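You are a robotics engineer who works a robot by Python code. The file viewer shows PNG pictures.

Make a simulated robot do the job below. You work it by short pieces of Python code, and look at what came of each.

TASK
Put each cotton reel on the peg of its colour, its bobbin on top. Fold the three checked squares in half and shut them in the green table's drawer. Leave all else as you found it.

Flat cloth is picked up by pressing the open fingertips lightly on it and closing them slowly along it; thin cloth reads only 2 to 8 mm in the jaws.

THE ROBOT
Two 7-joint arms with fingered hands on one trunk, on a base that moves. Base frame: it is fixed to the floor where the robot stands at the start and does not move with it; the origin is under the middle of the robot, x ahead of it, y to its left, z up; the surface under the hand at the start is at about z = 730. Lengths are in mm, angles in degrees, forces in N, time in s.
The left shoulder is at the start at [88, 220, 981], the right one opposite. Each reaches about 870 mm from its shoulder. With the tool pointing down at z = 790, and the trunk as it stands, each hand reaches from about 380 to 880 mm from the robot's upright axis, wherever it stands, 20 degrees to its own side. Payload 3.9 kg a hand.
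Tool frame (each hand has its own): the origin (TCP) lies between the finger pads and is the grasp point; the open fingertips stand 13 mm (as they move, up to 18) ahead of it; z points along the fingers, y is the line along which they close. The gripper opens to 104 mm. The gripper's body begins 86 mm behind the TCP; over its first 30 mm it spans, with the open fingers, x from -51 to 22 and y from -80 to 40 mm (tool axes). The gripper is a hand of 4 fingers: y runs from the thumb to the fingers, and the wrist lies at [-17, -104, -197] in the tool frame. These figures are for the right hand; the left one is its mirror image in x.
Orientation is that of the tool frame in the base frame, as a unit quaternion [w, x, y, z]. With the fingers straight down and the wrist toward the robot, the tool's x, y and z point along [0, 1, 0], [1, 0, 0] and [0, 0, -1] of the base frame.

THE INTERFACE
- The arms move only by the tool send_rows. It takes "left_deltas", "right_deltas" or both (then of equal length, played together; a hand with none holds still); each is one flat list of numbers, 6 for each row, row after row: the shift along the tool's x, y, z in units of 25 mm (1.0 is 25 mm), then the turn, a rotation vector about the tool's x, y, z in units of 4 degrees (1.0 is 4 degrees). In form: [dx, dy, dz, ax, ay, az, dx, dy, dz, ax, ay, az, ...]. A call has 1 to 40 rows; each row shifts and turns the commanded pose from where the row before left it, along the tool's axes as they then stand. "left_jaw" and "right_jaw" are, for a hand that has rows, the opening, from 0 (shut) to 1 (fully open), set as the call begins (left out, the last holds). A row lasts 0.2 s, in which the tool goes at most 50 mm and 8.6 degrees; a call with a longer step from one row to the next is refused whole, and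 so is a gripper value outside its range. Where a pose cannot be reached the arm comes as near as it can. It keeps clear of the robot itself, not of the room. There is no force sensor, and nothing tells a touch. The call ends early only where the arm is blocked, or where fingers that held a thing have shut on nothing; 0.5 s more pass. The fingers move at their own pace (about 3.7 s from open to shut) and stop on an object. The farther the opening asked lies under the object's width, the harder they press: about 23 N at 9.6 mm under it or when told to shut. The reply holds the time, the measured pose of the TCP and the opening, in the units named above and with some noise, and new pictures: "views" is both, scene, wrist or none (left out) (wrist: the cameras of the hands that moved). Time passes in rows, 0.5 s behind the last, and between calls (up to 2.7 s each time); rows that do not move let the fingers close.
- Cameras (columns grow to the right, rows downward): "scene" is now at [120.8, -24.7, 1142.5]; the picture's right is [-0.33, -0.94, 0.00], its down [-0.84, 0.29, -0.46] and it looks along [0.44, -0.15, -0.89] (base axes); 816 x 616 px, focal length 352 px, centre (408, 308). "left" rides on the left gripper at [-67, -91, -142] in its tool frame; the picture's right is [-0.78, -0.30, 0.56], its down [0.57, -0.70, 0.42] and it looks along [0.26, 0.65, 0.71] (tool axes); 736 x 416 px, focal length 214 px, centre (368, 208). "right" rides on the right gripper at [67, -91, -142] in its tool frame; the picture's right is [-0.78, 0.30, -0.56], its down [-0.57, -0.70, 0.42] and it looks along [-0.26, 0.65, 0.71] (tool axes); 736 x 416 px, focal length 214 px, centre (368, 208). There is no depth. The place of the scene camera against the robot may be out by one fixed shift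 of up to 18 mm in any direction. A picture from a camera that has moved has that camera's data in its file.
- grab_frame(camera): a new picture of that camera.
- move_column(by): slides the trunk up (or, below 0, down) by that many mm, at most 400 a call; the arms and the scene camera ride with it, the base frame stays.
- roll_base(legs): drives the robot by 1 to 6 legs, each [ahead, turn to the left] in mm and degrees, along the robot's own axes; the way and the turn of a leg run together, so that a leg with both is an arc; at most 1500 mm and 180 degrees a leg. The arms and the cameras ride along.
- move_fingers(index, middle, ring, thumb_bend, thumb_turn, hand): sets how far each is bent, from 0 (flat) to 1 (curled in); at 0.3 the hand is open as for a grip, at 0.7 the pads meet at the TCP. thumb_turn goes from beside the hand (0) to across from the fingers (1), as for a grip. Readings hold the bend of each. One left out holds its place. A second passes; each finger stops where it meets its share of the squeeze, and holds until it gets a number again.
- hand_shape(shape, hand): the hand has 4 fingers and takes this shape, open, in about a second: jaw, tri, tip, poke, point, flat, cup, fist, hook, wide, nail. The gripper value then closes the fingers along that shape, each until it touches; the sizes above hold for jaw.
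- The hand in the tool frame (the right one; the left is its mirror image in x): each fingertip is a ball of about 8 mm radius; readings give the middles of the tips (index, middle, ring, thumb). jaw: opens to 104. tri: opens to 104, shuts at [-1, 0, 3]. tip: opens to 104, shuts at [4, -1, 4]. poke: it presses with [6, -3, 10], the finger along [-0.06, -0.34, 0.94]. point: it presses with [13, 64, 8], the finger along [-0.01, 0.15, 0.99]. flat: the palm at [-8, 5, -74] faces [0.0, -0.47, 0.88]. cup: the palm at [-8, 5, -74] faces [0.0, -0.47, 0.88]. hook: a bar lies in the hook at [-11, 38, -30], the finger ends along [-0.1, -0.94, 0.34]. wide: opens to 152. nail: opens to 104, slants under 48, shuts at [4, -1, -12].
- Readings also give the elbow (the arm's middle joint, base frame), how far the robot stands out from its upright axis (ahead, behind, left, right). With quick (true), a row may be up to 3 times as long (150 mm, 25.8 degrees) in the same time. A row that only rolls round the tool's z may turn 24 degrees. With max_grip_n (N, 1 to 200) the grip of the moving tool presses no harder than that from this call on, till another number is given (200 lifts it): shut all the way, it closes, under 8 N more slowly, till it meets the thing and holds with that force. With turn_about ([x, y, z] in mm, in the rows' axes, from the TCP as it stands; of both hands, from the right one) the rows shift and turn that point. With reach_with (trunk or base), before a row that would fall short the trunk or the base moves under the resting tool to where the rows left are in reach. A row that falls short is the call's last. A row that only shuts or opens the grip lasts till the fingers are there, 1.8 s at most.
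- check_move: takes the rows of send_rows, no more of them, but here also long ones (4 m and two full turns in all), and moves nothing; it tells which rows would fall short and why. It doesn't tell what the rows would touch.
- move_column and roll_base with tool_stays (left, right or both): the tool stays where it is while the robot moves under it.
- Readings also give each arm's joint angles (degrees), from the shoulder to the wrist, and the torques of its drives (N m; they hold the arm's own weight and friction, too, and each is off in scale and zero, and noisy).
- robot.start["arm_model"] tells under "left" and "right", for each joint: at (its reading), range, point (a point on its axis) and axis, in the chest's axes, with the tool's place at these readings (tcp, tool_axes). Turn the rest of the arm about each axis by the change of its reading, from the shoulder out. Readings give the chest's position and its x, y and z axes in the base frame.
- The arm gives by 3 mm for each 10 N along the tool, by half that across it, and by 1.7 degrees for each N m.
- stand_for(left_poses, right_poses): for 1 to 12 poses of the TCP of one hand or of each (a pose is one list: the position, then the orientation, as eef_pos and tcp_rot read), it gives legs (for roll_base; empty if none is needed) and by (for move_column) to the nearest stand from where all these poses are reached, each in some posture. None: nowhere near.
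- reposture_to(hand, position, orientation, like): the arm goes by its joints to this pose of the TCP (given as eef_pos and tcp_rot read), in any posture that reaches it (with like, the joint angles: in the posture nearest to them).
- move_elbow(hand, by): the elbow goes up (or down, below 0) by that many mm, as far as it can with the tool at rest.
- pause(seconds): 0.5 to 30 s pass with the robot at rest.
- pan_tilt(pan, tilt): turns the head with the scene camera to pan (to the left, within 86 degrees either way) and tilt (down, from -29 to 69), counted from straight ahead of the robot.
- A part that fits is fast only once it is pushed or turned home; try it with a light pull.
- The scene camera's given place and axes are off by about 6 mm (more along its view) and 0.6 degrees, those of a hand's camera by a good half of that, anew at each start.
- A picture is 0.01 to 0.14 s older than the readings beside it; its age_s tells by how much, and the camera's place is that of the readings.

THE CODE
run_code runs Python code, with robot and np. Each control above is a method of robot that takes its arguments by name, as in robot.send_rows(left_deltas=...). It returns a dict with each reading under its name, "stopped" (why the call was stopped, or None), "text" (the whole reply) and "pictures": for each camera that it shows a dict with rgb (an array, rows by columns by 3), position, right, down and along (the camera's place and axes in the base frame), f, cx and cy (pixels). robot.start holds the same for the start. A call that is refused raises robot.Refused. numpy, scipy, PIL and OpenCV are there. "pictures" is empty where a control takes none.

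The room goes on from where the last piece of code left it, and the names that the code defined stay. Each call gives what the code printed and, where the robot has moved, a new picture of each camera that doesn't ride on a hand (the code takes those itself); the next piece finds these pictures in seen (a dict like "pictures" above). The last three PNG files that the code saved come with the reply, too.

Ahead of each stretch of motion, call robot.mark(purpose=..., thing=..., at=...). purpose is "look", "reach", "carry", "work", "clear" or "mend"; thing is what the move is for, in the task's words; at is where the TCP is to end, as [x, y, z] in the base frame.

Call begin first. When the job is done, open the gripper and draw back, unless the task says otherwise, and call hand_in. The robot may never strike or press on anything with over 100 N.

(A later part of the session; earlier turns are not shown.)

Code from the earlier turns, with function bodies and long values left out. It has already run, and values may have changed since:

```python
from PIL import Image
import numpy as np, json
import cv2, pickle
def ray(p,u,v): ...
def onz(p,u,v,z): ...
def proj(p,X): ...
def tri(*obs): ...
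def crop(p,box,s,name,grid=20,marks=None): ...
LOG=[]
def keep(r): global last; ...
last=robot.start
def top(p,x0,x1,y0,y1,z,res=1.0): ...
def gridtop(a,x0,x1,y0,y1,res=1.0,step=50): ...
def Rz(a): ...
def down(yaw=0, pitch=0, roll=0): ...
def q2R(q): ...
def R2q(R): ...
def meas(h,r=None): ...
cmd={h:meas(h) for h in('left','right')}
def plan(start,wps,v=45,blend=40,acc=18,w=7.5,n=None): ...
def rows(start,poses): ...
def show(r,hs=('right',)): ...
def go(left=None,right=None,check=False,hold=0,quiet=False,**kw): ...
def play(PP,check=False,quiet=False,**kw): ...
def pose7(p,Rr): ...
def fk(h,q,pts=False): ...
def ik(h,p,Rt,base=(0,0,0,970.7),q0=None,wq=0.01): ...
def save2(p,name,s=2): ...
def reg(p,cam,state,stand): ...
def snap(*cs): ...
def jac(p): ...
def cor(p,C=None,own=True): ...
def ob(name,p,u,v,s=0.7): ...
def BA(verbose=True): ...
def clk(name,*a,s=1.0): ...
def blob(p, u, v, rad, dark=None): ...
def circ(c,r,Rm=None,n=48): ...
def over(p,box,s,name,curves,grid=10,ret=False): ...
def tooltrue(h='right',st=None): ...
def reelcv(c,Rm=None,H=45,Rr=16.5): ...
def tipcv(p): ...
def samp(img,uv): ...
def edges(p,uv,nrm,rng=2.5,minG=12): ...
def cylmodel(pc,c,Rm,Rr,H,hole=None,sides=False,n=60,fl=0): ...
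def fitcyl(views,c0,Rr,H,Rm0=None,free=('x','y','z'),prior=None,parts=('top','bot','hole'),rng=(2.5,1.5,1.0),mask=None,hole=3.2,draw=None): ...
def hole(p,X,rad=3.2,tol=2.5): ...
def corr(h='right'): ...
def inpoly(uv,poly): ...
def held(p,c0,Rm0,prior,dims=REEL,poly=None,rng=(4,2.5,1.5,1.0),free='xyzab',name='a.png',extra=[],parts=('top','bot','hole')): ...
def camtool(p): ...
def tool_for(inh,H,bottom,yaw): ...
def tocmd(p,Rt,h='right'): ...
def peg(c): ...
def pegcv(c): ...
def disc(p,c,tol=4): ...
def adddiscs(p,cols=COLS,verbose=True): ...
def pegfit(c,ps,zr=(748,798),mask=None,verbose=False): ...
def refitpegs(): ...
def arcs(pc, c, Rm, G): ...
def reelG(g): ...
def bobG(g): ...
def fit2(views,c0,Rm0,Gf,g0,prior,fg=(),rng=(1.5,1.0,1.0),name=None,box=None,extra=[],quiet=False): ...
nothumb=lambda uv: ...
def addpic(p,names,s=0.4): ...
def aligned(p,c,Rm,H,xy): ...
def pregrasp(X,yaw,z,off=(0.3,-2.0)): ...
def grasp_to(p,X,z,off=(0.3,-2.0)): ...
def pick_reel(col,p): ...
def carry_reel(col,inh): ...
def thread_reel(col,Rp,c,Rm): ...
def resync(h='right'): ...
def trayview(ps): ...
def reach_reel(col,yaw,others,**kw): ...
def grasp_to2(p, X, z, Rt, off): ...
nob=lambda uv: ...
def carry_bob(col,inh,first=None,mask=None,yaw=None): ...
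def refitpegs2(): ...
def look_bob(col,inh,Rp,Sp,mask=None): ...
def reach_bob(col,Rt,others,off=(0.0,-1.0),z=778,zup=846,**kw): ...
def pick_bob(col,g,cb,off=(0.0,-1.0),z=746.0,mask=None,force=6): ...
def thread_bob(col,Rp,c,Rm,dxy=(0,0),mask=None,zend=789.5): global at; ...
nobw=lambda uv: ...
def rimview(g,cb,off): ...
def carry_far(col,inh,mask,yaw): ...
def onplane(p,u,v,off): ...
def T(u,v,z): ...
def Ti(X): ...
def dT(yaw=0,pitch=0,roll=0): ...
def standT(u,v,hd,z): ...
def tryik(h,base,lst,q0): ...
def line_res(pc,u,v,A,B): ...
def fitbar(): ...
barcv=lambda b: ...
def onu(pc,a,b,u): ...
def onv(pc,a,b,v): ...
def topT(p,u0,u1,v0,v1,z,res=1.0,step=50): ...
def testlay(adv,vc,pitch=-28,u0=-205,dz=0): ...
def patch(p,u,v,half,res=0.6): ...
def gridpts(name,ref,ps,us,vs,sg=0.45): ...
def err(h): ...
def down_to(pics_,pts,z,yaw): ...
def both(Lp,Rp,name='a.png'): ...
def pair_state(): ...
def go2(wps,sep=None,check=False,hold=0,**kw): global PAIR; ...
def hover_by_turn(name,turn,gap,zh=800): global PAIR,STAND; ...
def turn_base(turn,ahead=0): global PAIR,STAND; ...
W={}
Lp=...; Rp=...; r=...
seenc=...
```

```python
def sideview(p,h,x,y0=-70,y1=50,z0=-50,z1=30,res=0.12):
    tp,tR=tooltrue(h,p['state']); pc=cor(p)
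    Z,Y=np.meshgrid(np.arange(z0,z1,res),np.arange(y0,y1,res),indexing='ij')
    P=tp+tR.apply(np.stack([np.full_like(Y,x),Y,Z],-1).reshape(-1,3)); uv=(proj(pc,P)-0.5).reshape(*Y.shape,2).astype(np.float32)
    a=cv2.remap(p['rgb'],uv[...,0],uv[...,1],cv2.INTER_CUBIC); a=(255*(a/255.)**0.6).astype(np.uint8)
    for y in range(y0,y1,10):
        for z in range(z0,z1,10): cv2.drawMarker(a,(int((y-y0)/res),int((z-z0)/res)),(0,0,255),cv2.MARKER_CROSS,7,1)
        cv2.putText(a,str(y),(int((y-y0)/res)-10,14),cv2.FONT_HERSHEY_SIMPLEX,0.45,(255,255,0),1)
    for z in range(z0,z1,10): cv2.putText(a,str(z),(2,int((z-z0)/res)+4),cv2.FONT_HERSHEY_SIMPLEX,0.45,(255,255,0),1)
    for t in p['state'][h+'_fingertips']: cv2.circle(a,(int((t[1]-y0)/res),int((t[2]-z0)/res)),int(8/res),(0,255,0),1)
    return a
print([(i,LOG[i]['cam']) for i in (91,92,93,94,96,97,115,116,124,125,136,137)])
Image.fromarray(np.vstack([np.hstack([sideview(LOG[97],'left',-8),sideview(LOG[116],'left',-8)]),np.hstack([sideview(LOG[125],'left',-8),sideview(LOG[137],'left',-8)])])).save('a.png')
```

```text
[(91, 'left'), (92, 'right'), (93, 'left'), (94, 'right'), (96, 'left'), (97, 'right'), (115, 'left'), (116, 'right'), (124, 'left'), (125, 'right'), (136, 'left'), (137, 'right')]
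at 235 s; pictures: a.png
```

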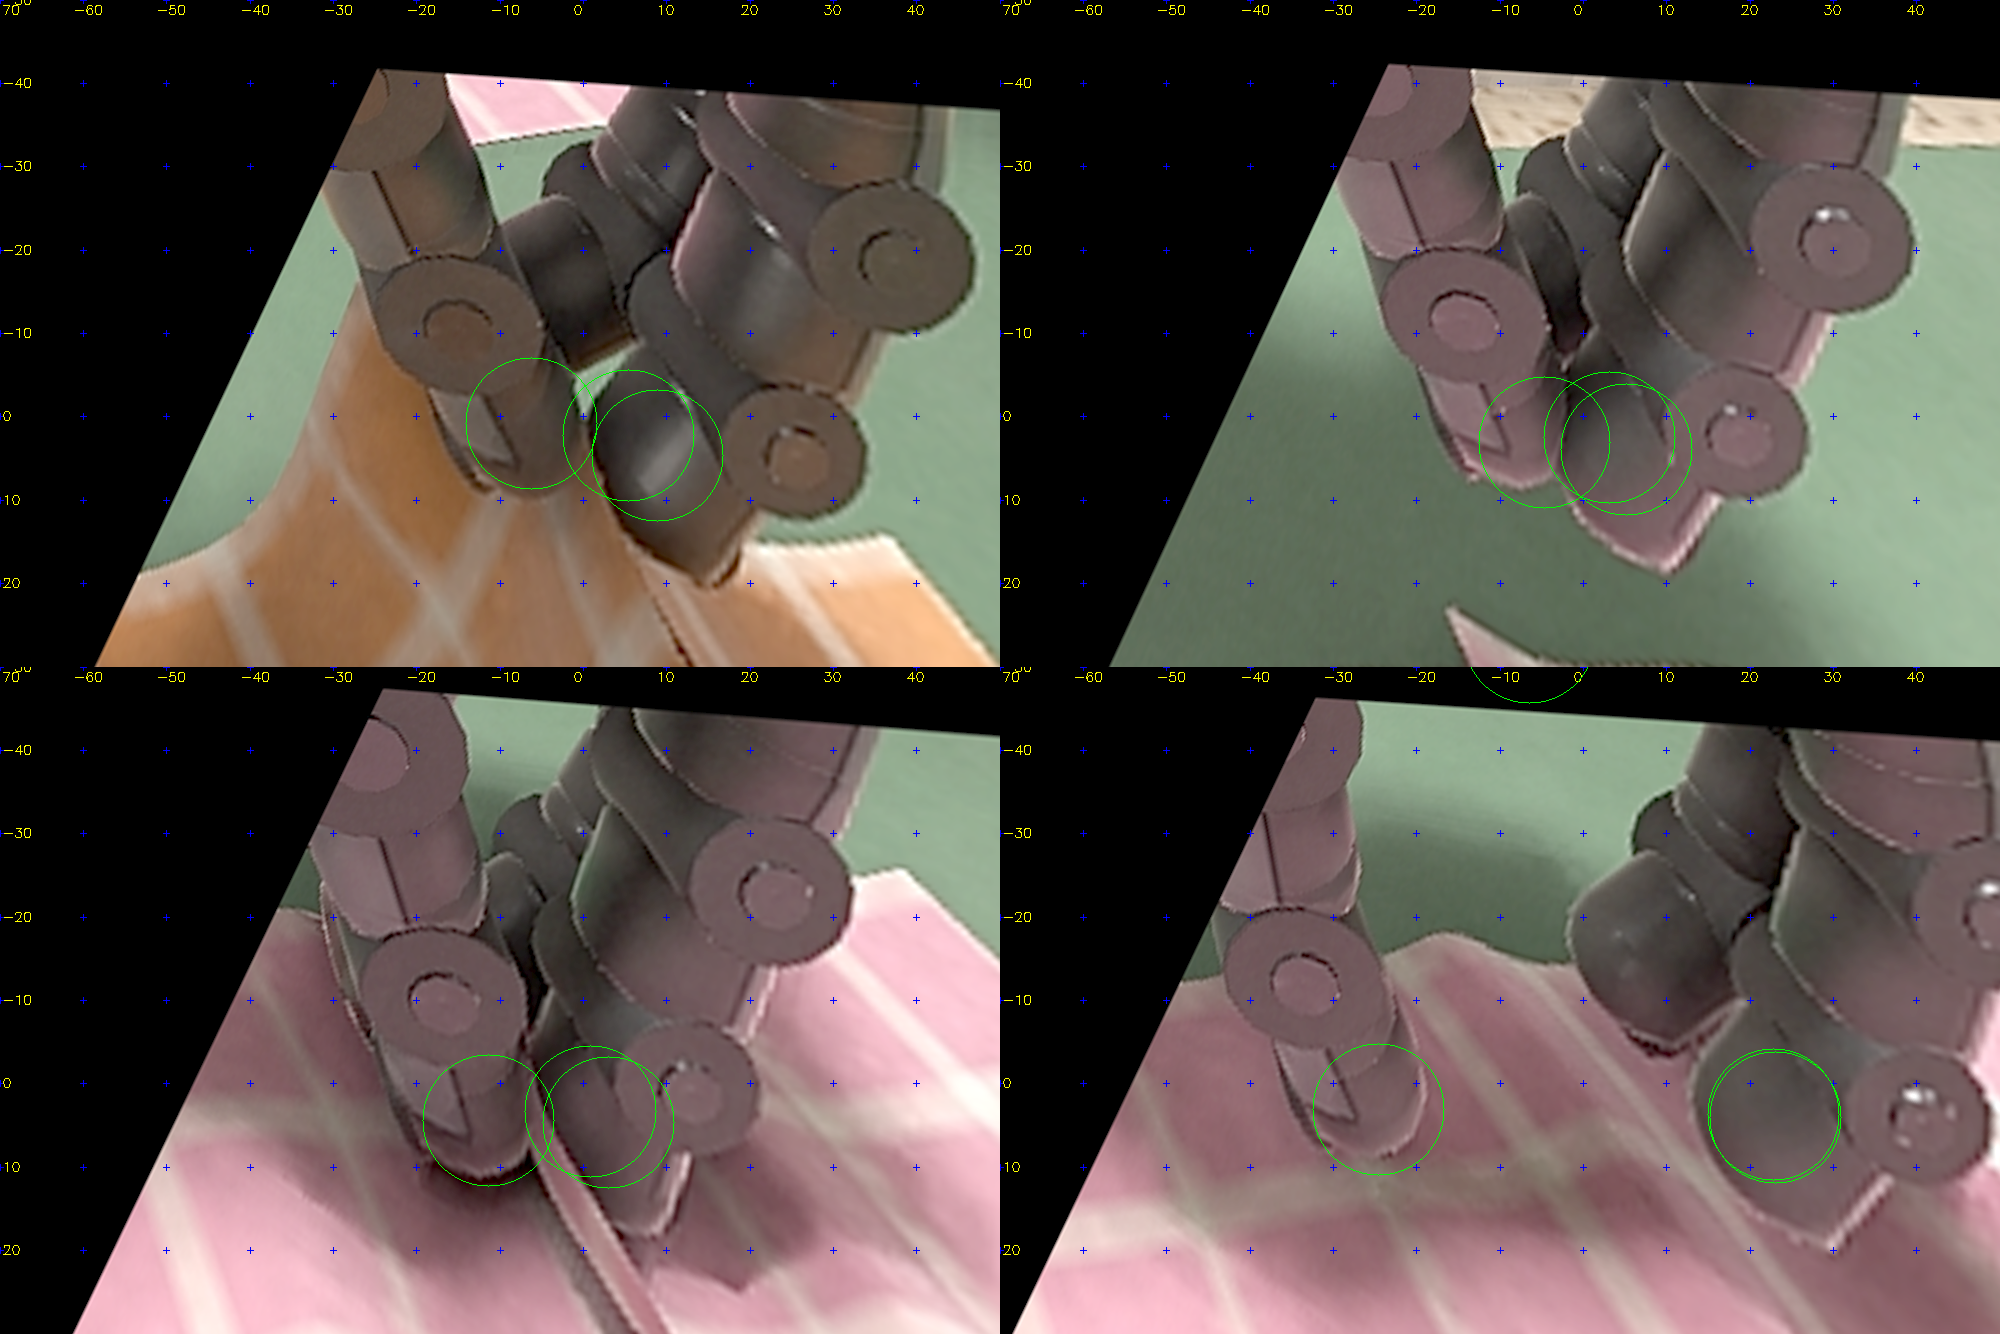

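```python
W={}
for h,p,(u,v) in(('left',Lp,(152,401)),('right',Rp,(127.5,210))):
    tp,tR=camtool(p); m=meas(h)
    P=m[0]+(T(u,v,739.8)-tp)
    W[h]=[(P+[0,0,7],None,5),(P,None,3)]
robot.mark(purpose="mend",thing="pink checked square",at=list(T(127.5,210,740)))
r=go(**W,blend=0,left_jaw=26.5/104,right_jaw=26.5/104,quiet=True)
for h in cmd: print(h,Ti(tooltrue(h)[0]),err(h),last[h+'_finger_gap'],last[h+'_fingertips'])
Lp,Rp=snap('left','right')
Image.fromarray(topT(Lp,60,220,160,450,730,0.25,20)).save('b.png')
Image.fromarray(topT(Rp,60,220,160,450,730,0.25,20)).save('c.png')
both(Lp,Rp)
```

```text
left [151.99 400.35 743.75] [-0.06 -0.64  3.93] 26.4 [[-8.7, 21.3, 3.7], [10.9, 21.1, 4.3], [29.5, -6.5, -53.7], [0.4, -20.5, 1.9]]
right [127.49 209.73 743.63] [ 0.03 -0.32  3.91] 26.4 [[9.0, 21.5, 3.8], [-10.9, 20.9, 4.1], [-29.9, -6.6, -54.1], [0.3, -20.0, 2.2]]
at 236 s; pictures: scene, b.png, c.png, a.png
```

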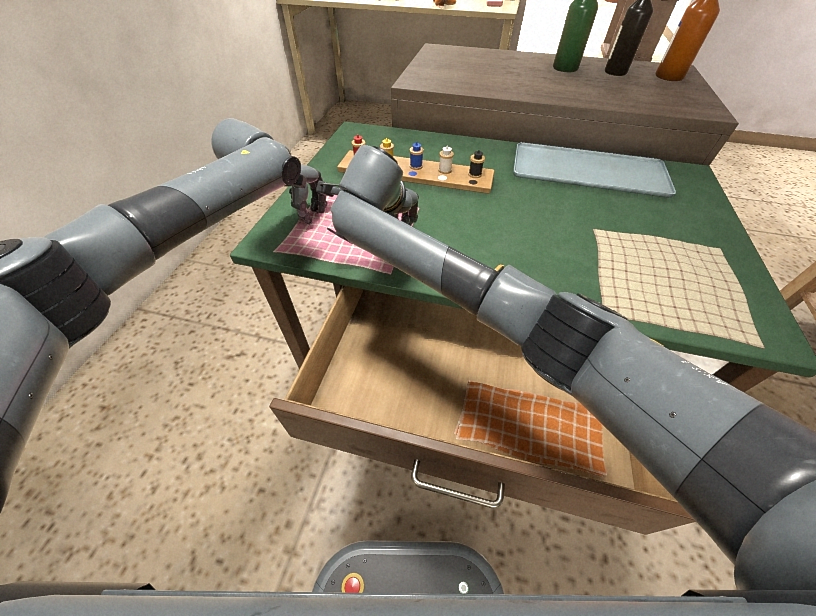

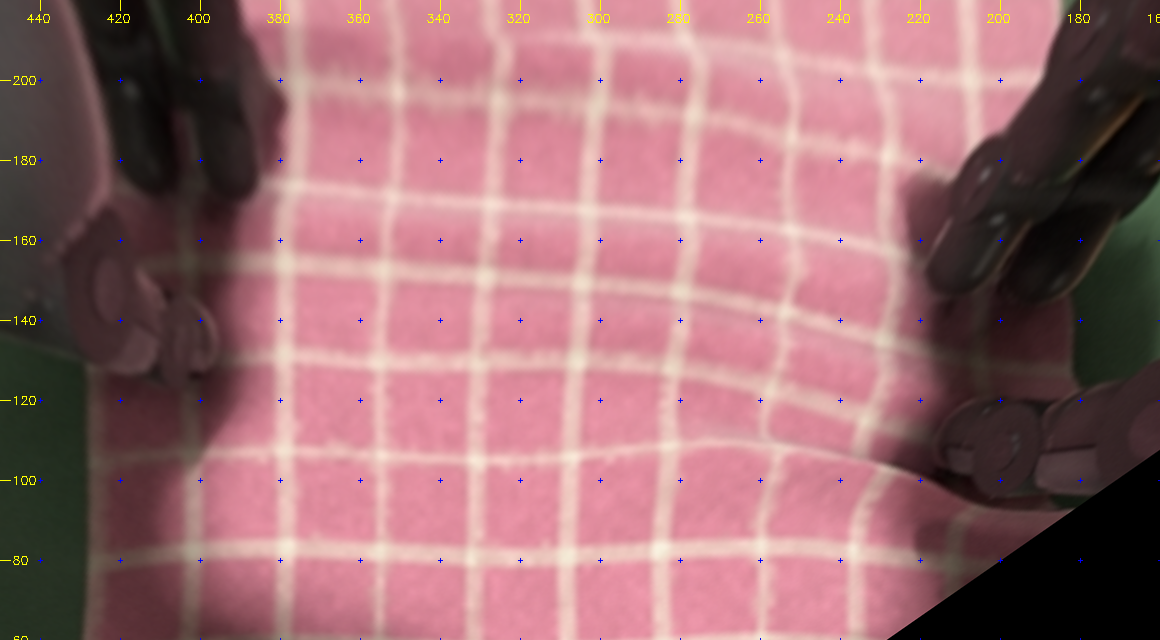

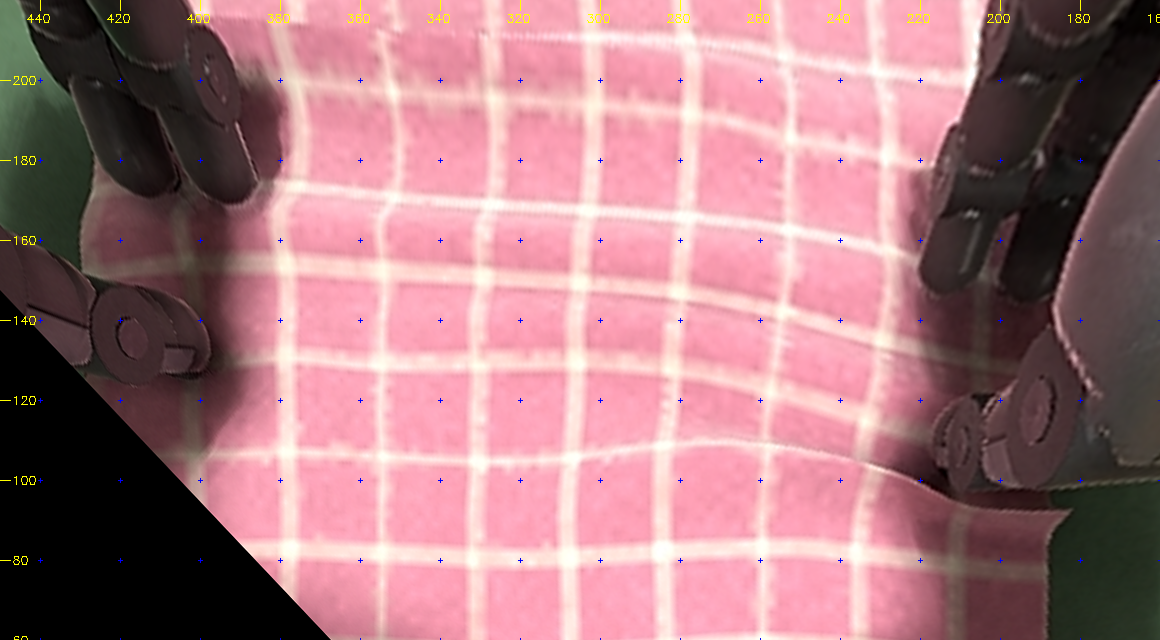

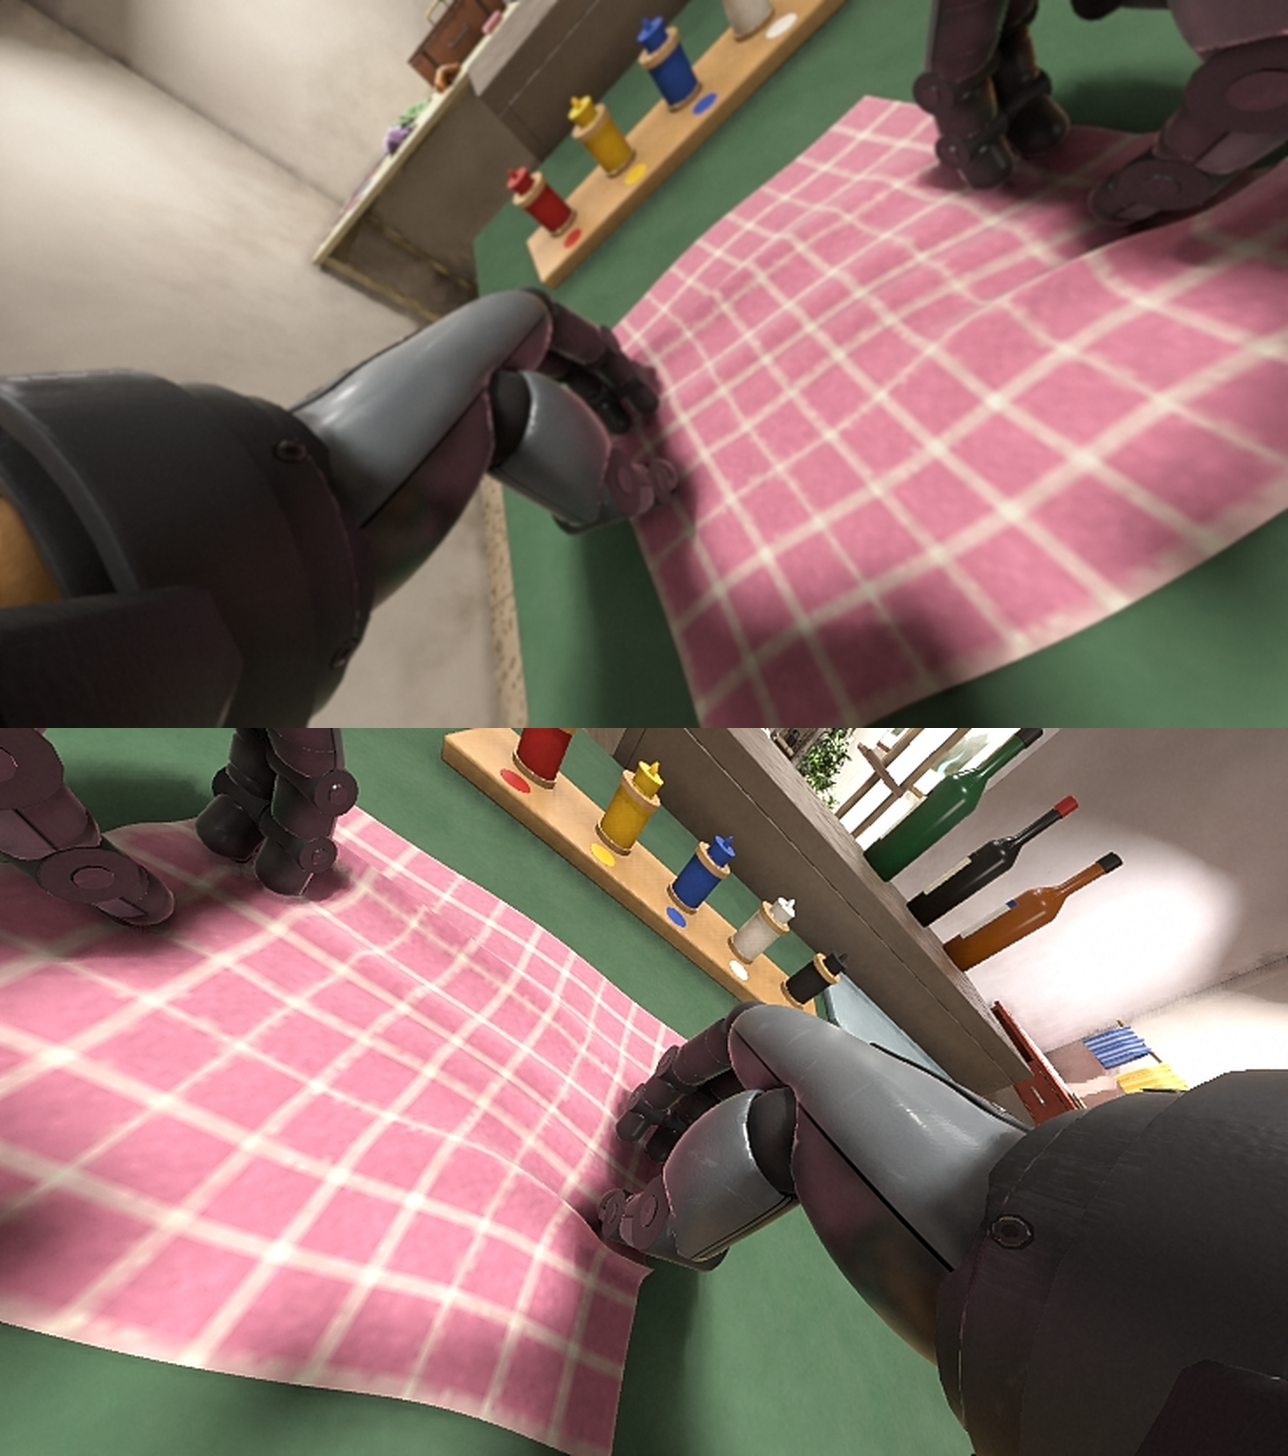

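```python
Image.fromarray(np.vstack([np.hstack([sideview(Rp,'left',0,z0=-30,z1=40),sideview(Lp,'right',0,z0=-30,z1=40)]),np.hstack([sideview(LOG[137],'left',0,z0=-30,z1=40),sideview(LOG[136],'right',0,z0=-30,z1=40)])])).save('a.png')
for h in cmd: print(h,last[h+'_joint torques'],LOG[137]['state'][h+'_joint torques'],np.degrees((cmd[h][1].inv()*meas(h)[1]).as_rotvec()),last[h+'_bend'],LOG[137]['state'][h+'_bend'])
```

```text
left [19.76, 7.76, 4.34, 1.49, -0.67, -0.04, -0.02] [22.4, 9.29, 6.16, 2.54, -0.97, 0.89, 0.1] [0.09 0.23 0.07] [0.59, 0.59, 0.95, 0.6, 1.0] [0.59, 0.58, 0.95, 0.58, 1.0]
right [19.78, 0.25, 3.33, 5.51, -0.36, -0.14, -0.12] [24.17, 1.26, 4.23, 7.71, -1.55, 0.27, 0.0] [-0.33  0.25 -0.17] [0.6, 0.59, 0.95, 0.6, 1.0] [0.58, 0.58, 0.95, 0.59, 1.0]
at 236 s; pictures: a.png
```

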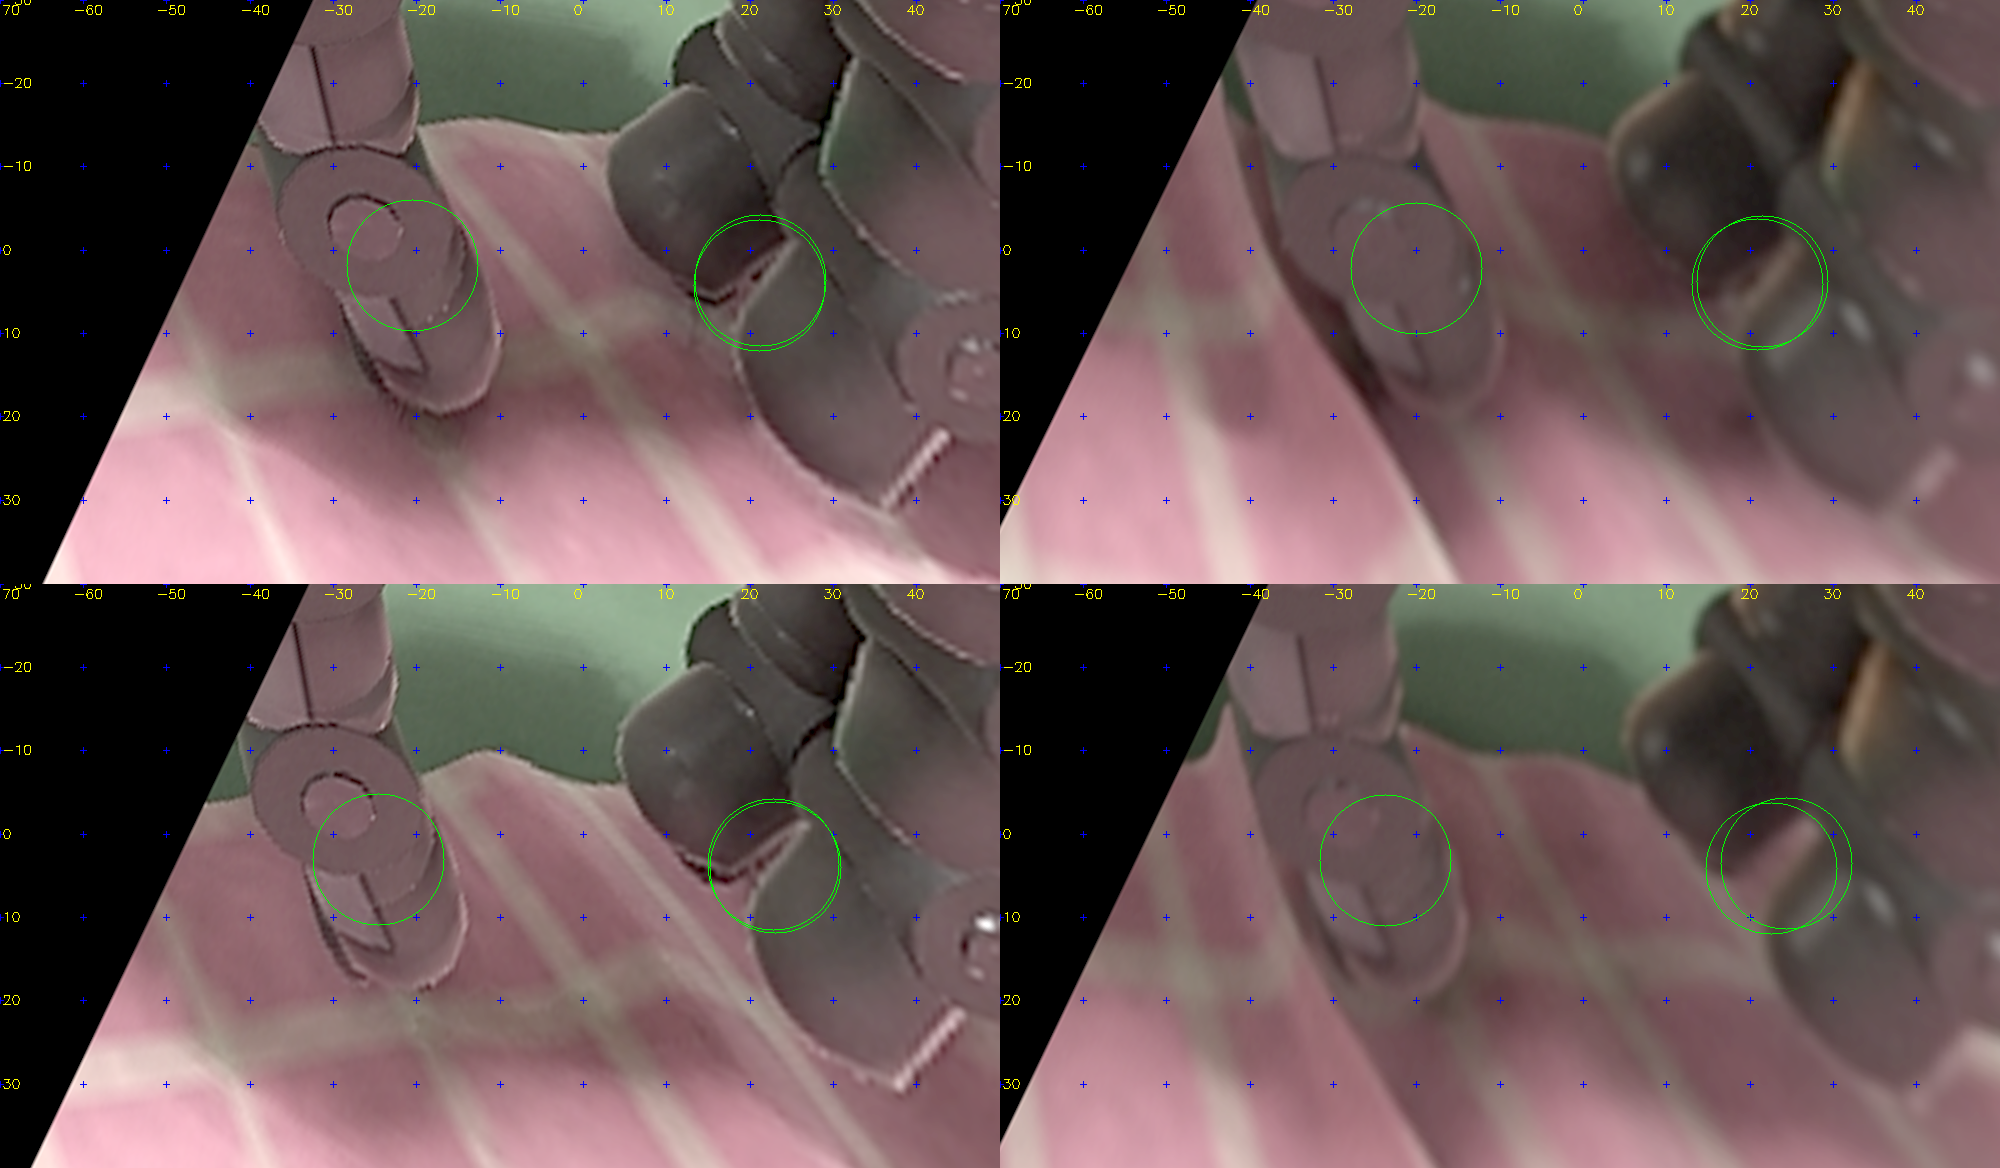

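```python
W={h:[(cmd[h][0],dT(-6,-0.3)*dT(-6,2).inv()*cmd[h][1],4)] for h in cmd}
r=go(**W,blend=0,quiet=True)
for h in cmd: print(h,Ti(tooltrue(h)[0]),err(h),last[h+'_finger_gap'],last[h+'_fingertips'])
r=go(**{h:[(cmd[h][0],None)] for h in cmd},hold=6,left_jaw=0,right_jaw=0,max_grip_n=20,quiet=True)
for h in cmd: print(h,Ti(tooltrue(h)[0]),err(h),last[h+'_finger_gap'],last[h+'_fingertips'])
Lp,Rp=snap('left','right')
Image.fromarray(np.hstack([sideview(Rp,'left',-8,z0=-30,z1=50),sideview(Lp,'right',8,z0=-30,z1=50)])).save('b.png')
Image.fromarray(topT(Rp,20,260,160,450,730,0.25,20)).save('c.png')
both(Lp,Rp)
```

```text
left [152.24 400.   743.75] [ 0.17 -1.02  3.93] 26.3 [[-8.7, 21.3, 3.7], [10.9, 21.1, 4.3], [29.5, -6.5, -53.7], [-0.2, -22.6, 2.3]]
right [127.3  209.91 743.28] [-0.08 -0.23  3.61] 27.0 [[9.0, 21.5, 3.8], [-10.7, 21.9, 3.9], [-29.9, -6.6, -54.1], [-0.4, -22.9, 3.6]]
left [150.66 399.69 742.85] [-1.41 -1.34  3.03] 0.0 [[-7.0, 1.7, 4.2], [11.1, -2.8, 0.6], [30.4, -5.2, -64.3], [1.0, -4.9, 2.4]]
right [125.91 209.91 742.3 ] [-1.48 -0.24  2.61] 0.0 [[7.1, 1.4, 2.8], [-10.7, -1.8, 1.7], [-28.7, -5.0, -63.1], [-0.6, -6.7, 1.1]]
at 240 s; pictures: scene, b.png, c.png, a.png
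```

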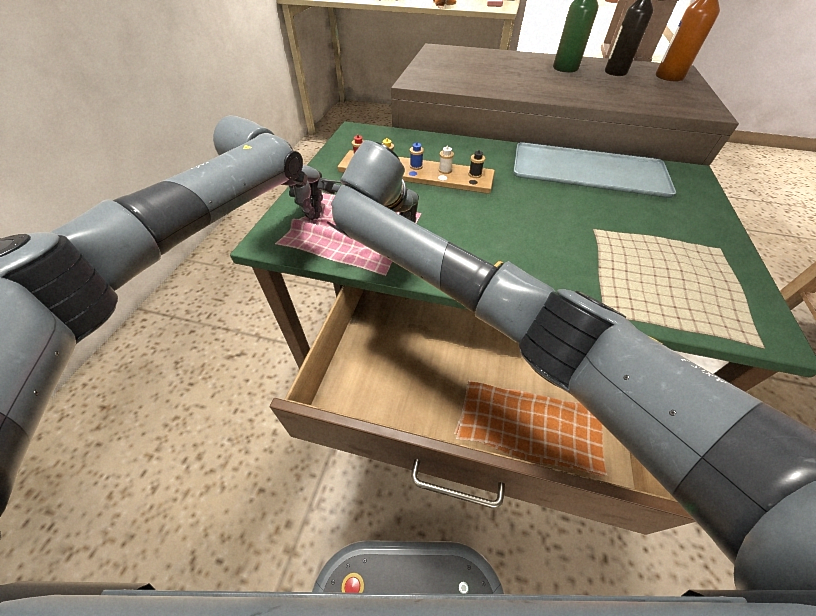

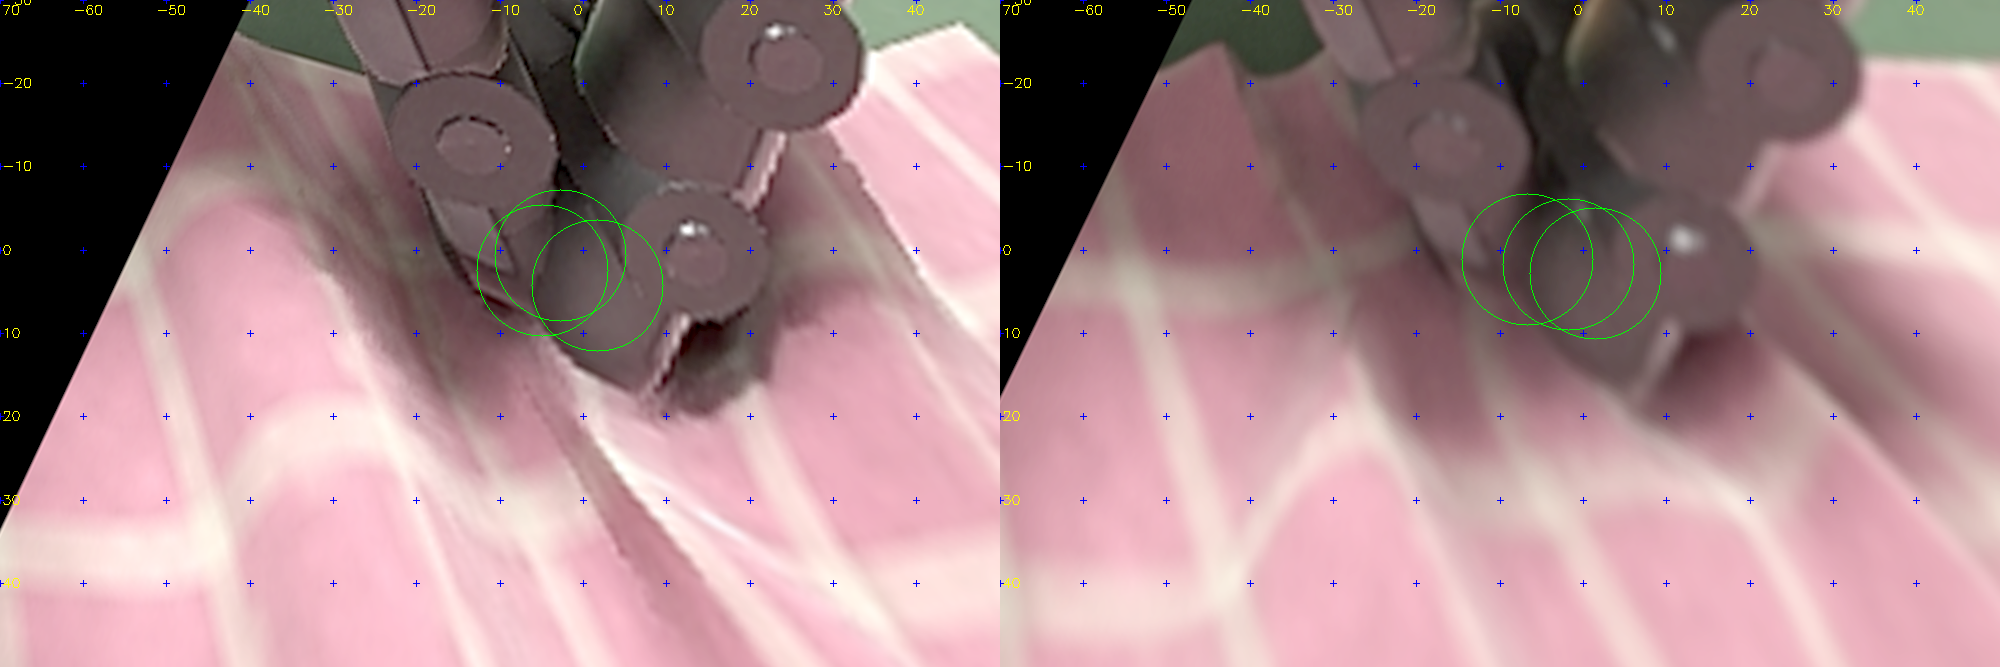

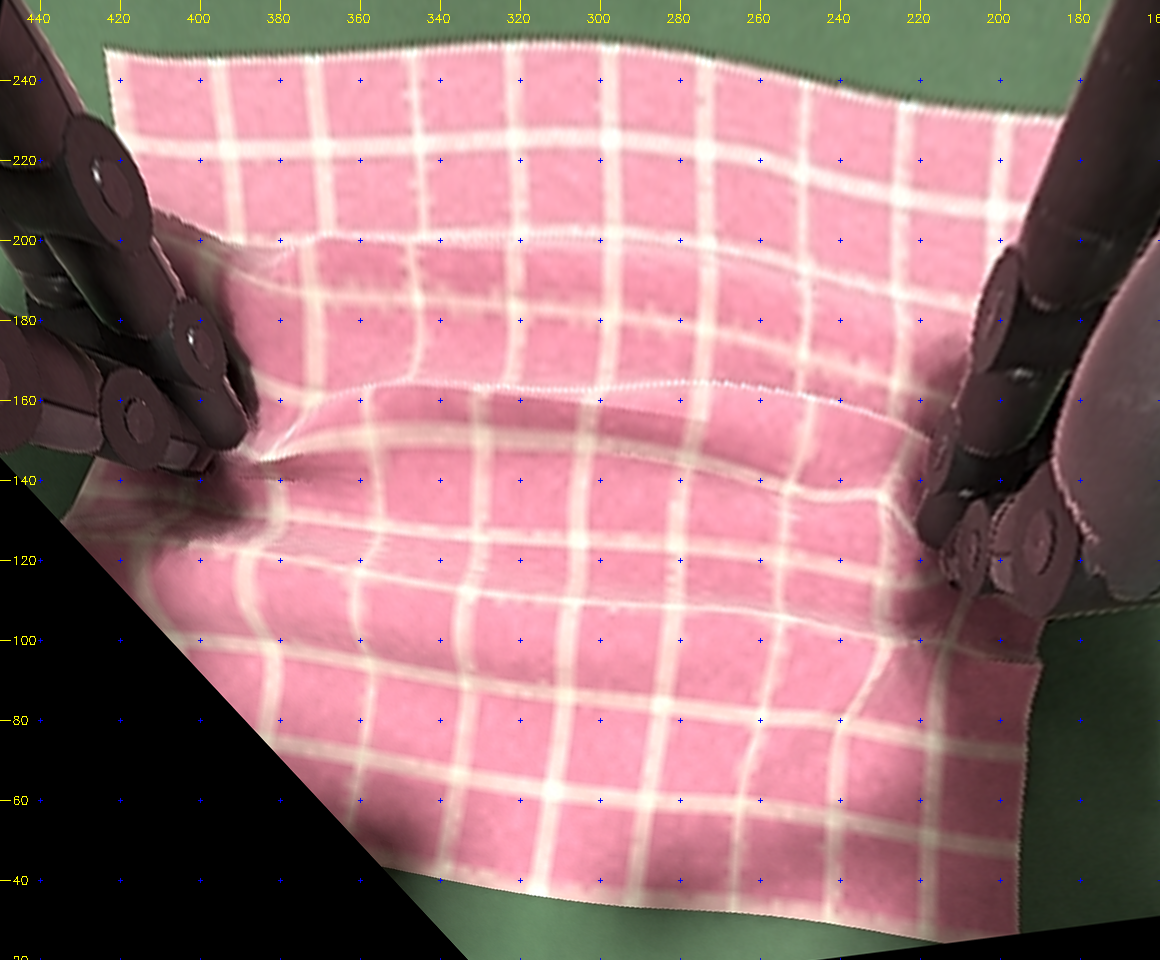

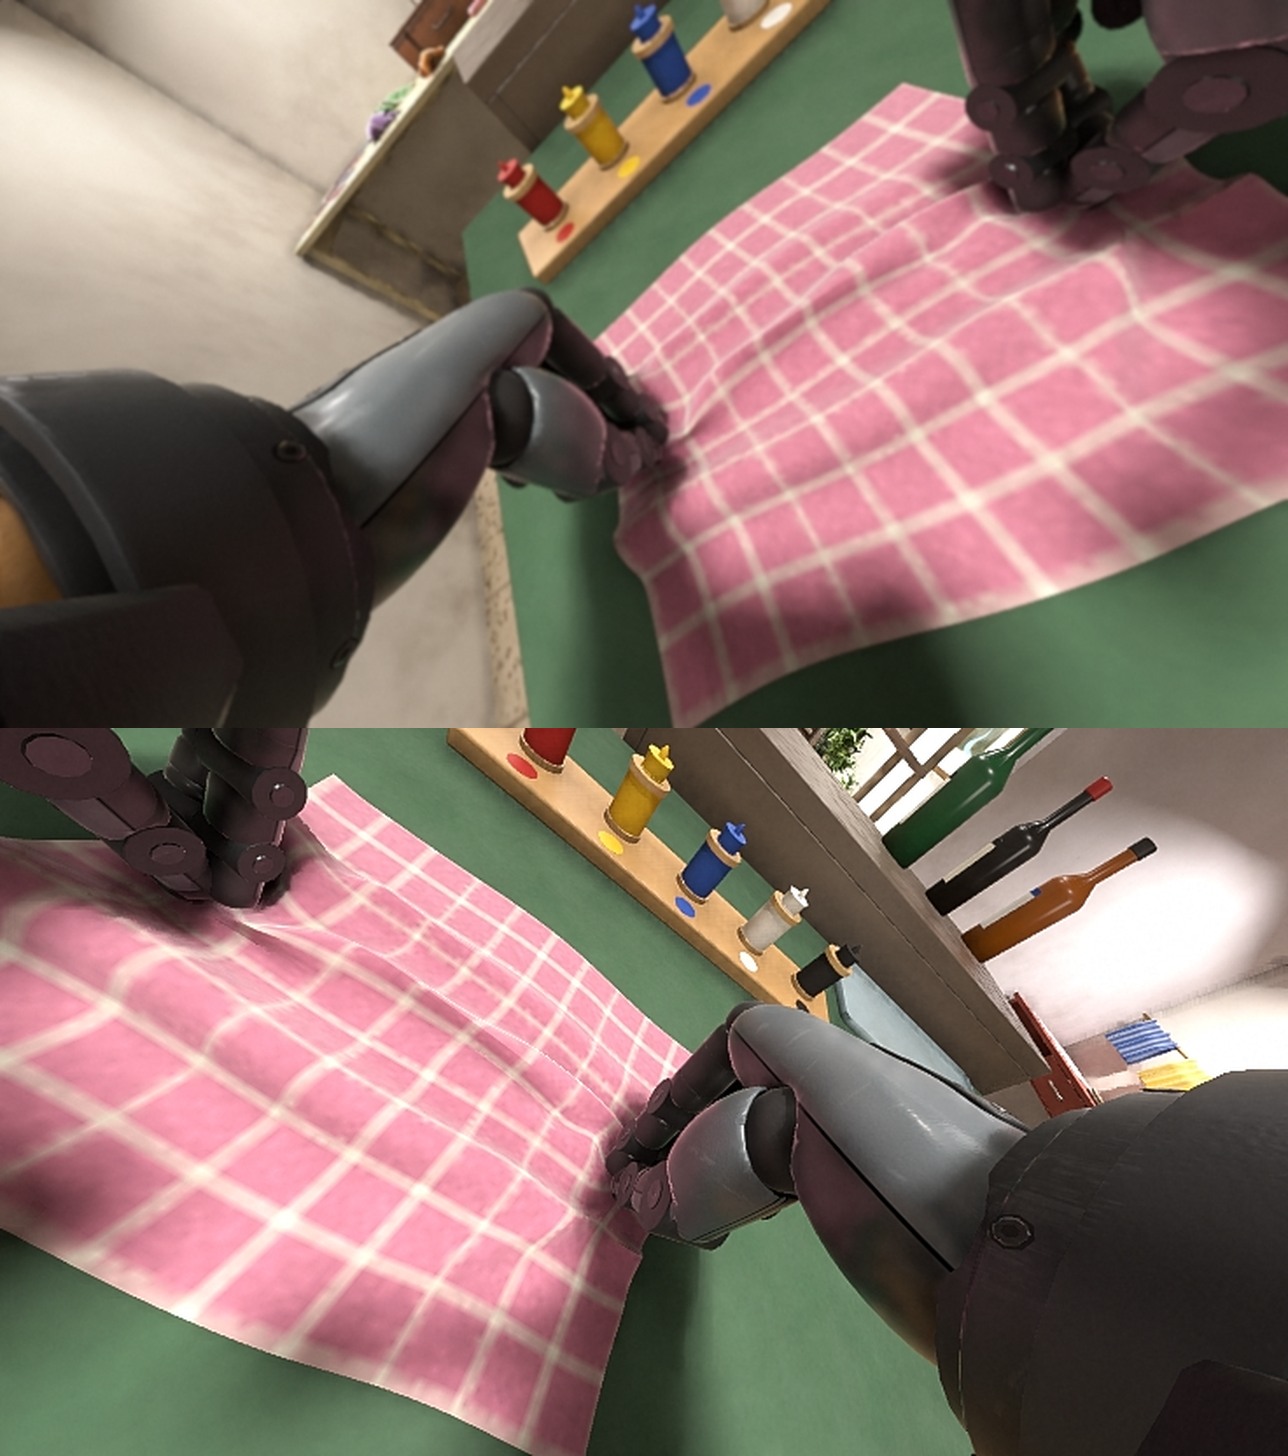

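```python
robot.mark(purpose="mend",thing="pink checked square",at=list(T(127.5,210,765)))
r=go(**{h:[(cmd[h][0]+[0,0,25],None,8)] for h in cmd},acc=6,quiet=True)
for h in cmd: print(h,Ti(tooltrue(h)[0]),err(h),last[h+'_finger_gap'],last[h+'_fingertips'])
Lp,Rp=snap('left','right')
Image.fromarray(np.hstack([sideview(Rp,'left',-8,z0=-30,z1=70),sideview(Lp,'right',8,z0=-30,z1=70)])).save('b.png')
Image.fromarray(topT(Rp,20,260,160,450,730,0.25,20)).save('c.png')
both(Lp,Rp)
```

```text
left [151.9  401.23 765.03] [-0.12  0.16  0.23] 0.0 [[-7.2, 5.1, 4.2], [11.6, -0.1, 2.1], [29.4, -3.8, -65.4], [-0.3, -3.1, 1.5]]
right [127.3  210.13 764.74] [-0.1   0.07  0.01] 0.0 [[6.9, 2.6, 3.8], [-10.7, -1.8, 1.7], [-29.8, -3.7, -65.9], [-0.3, -4.2, 1.5]]
at 241 s; pictures: scene, b.png, c.png, a.png
```

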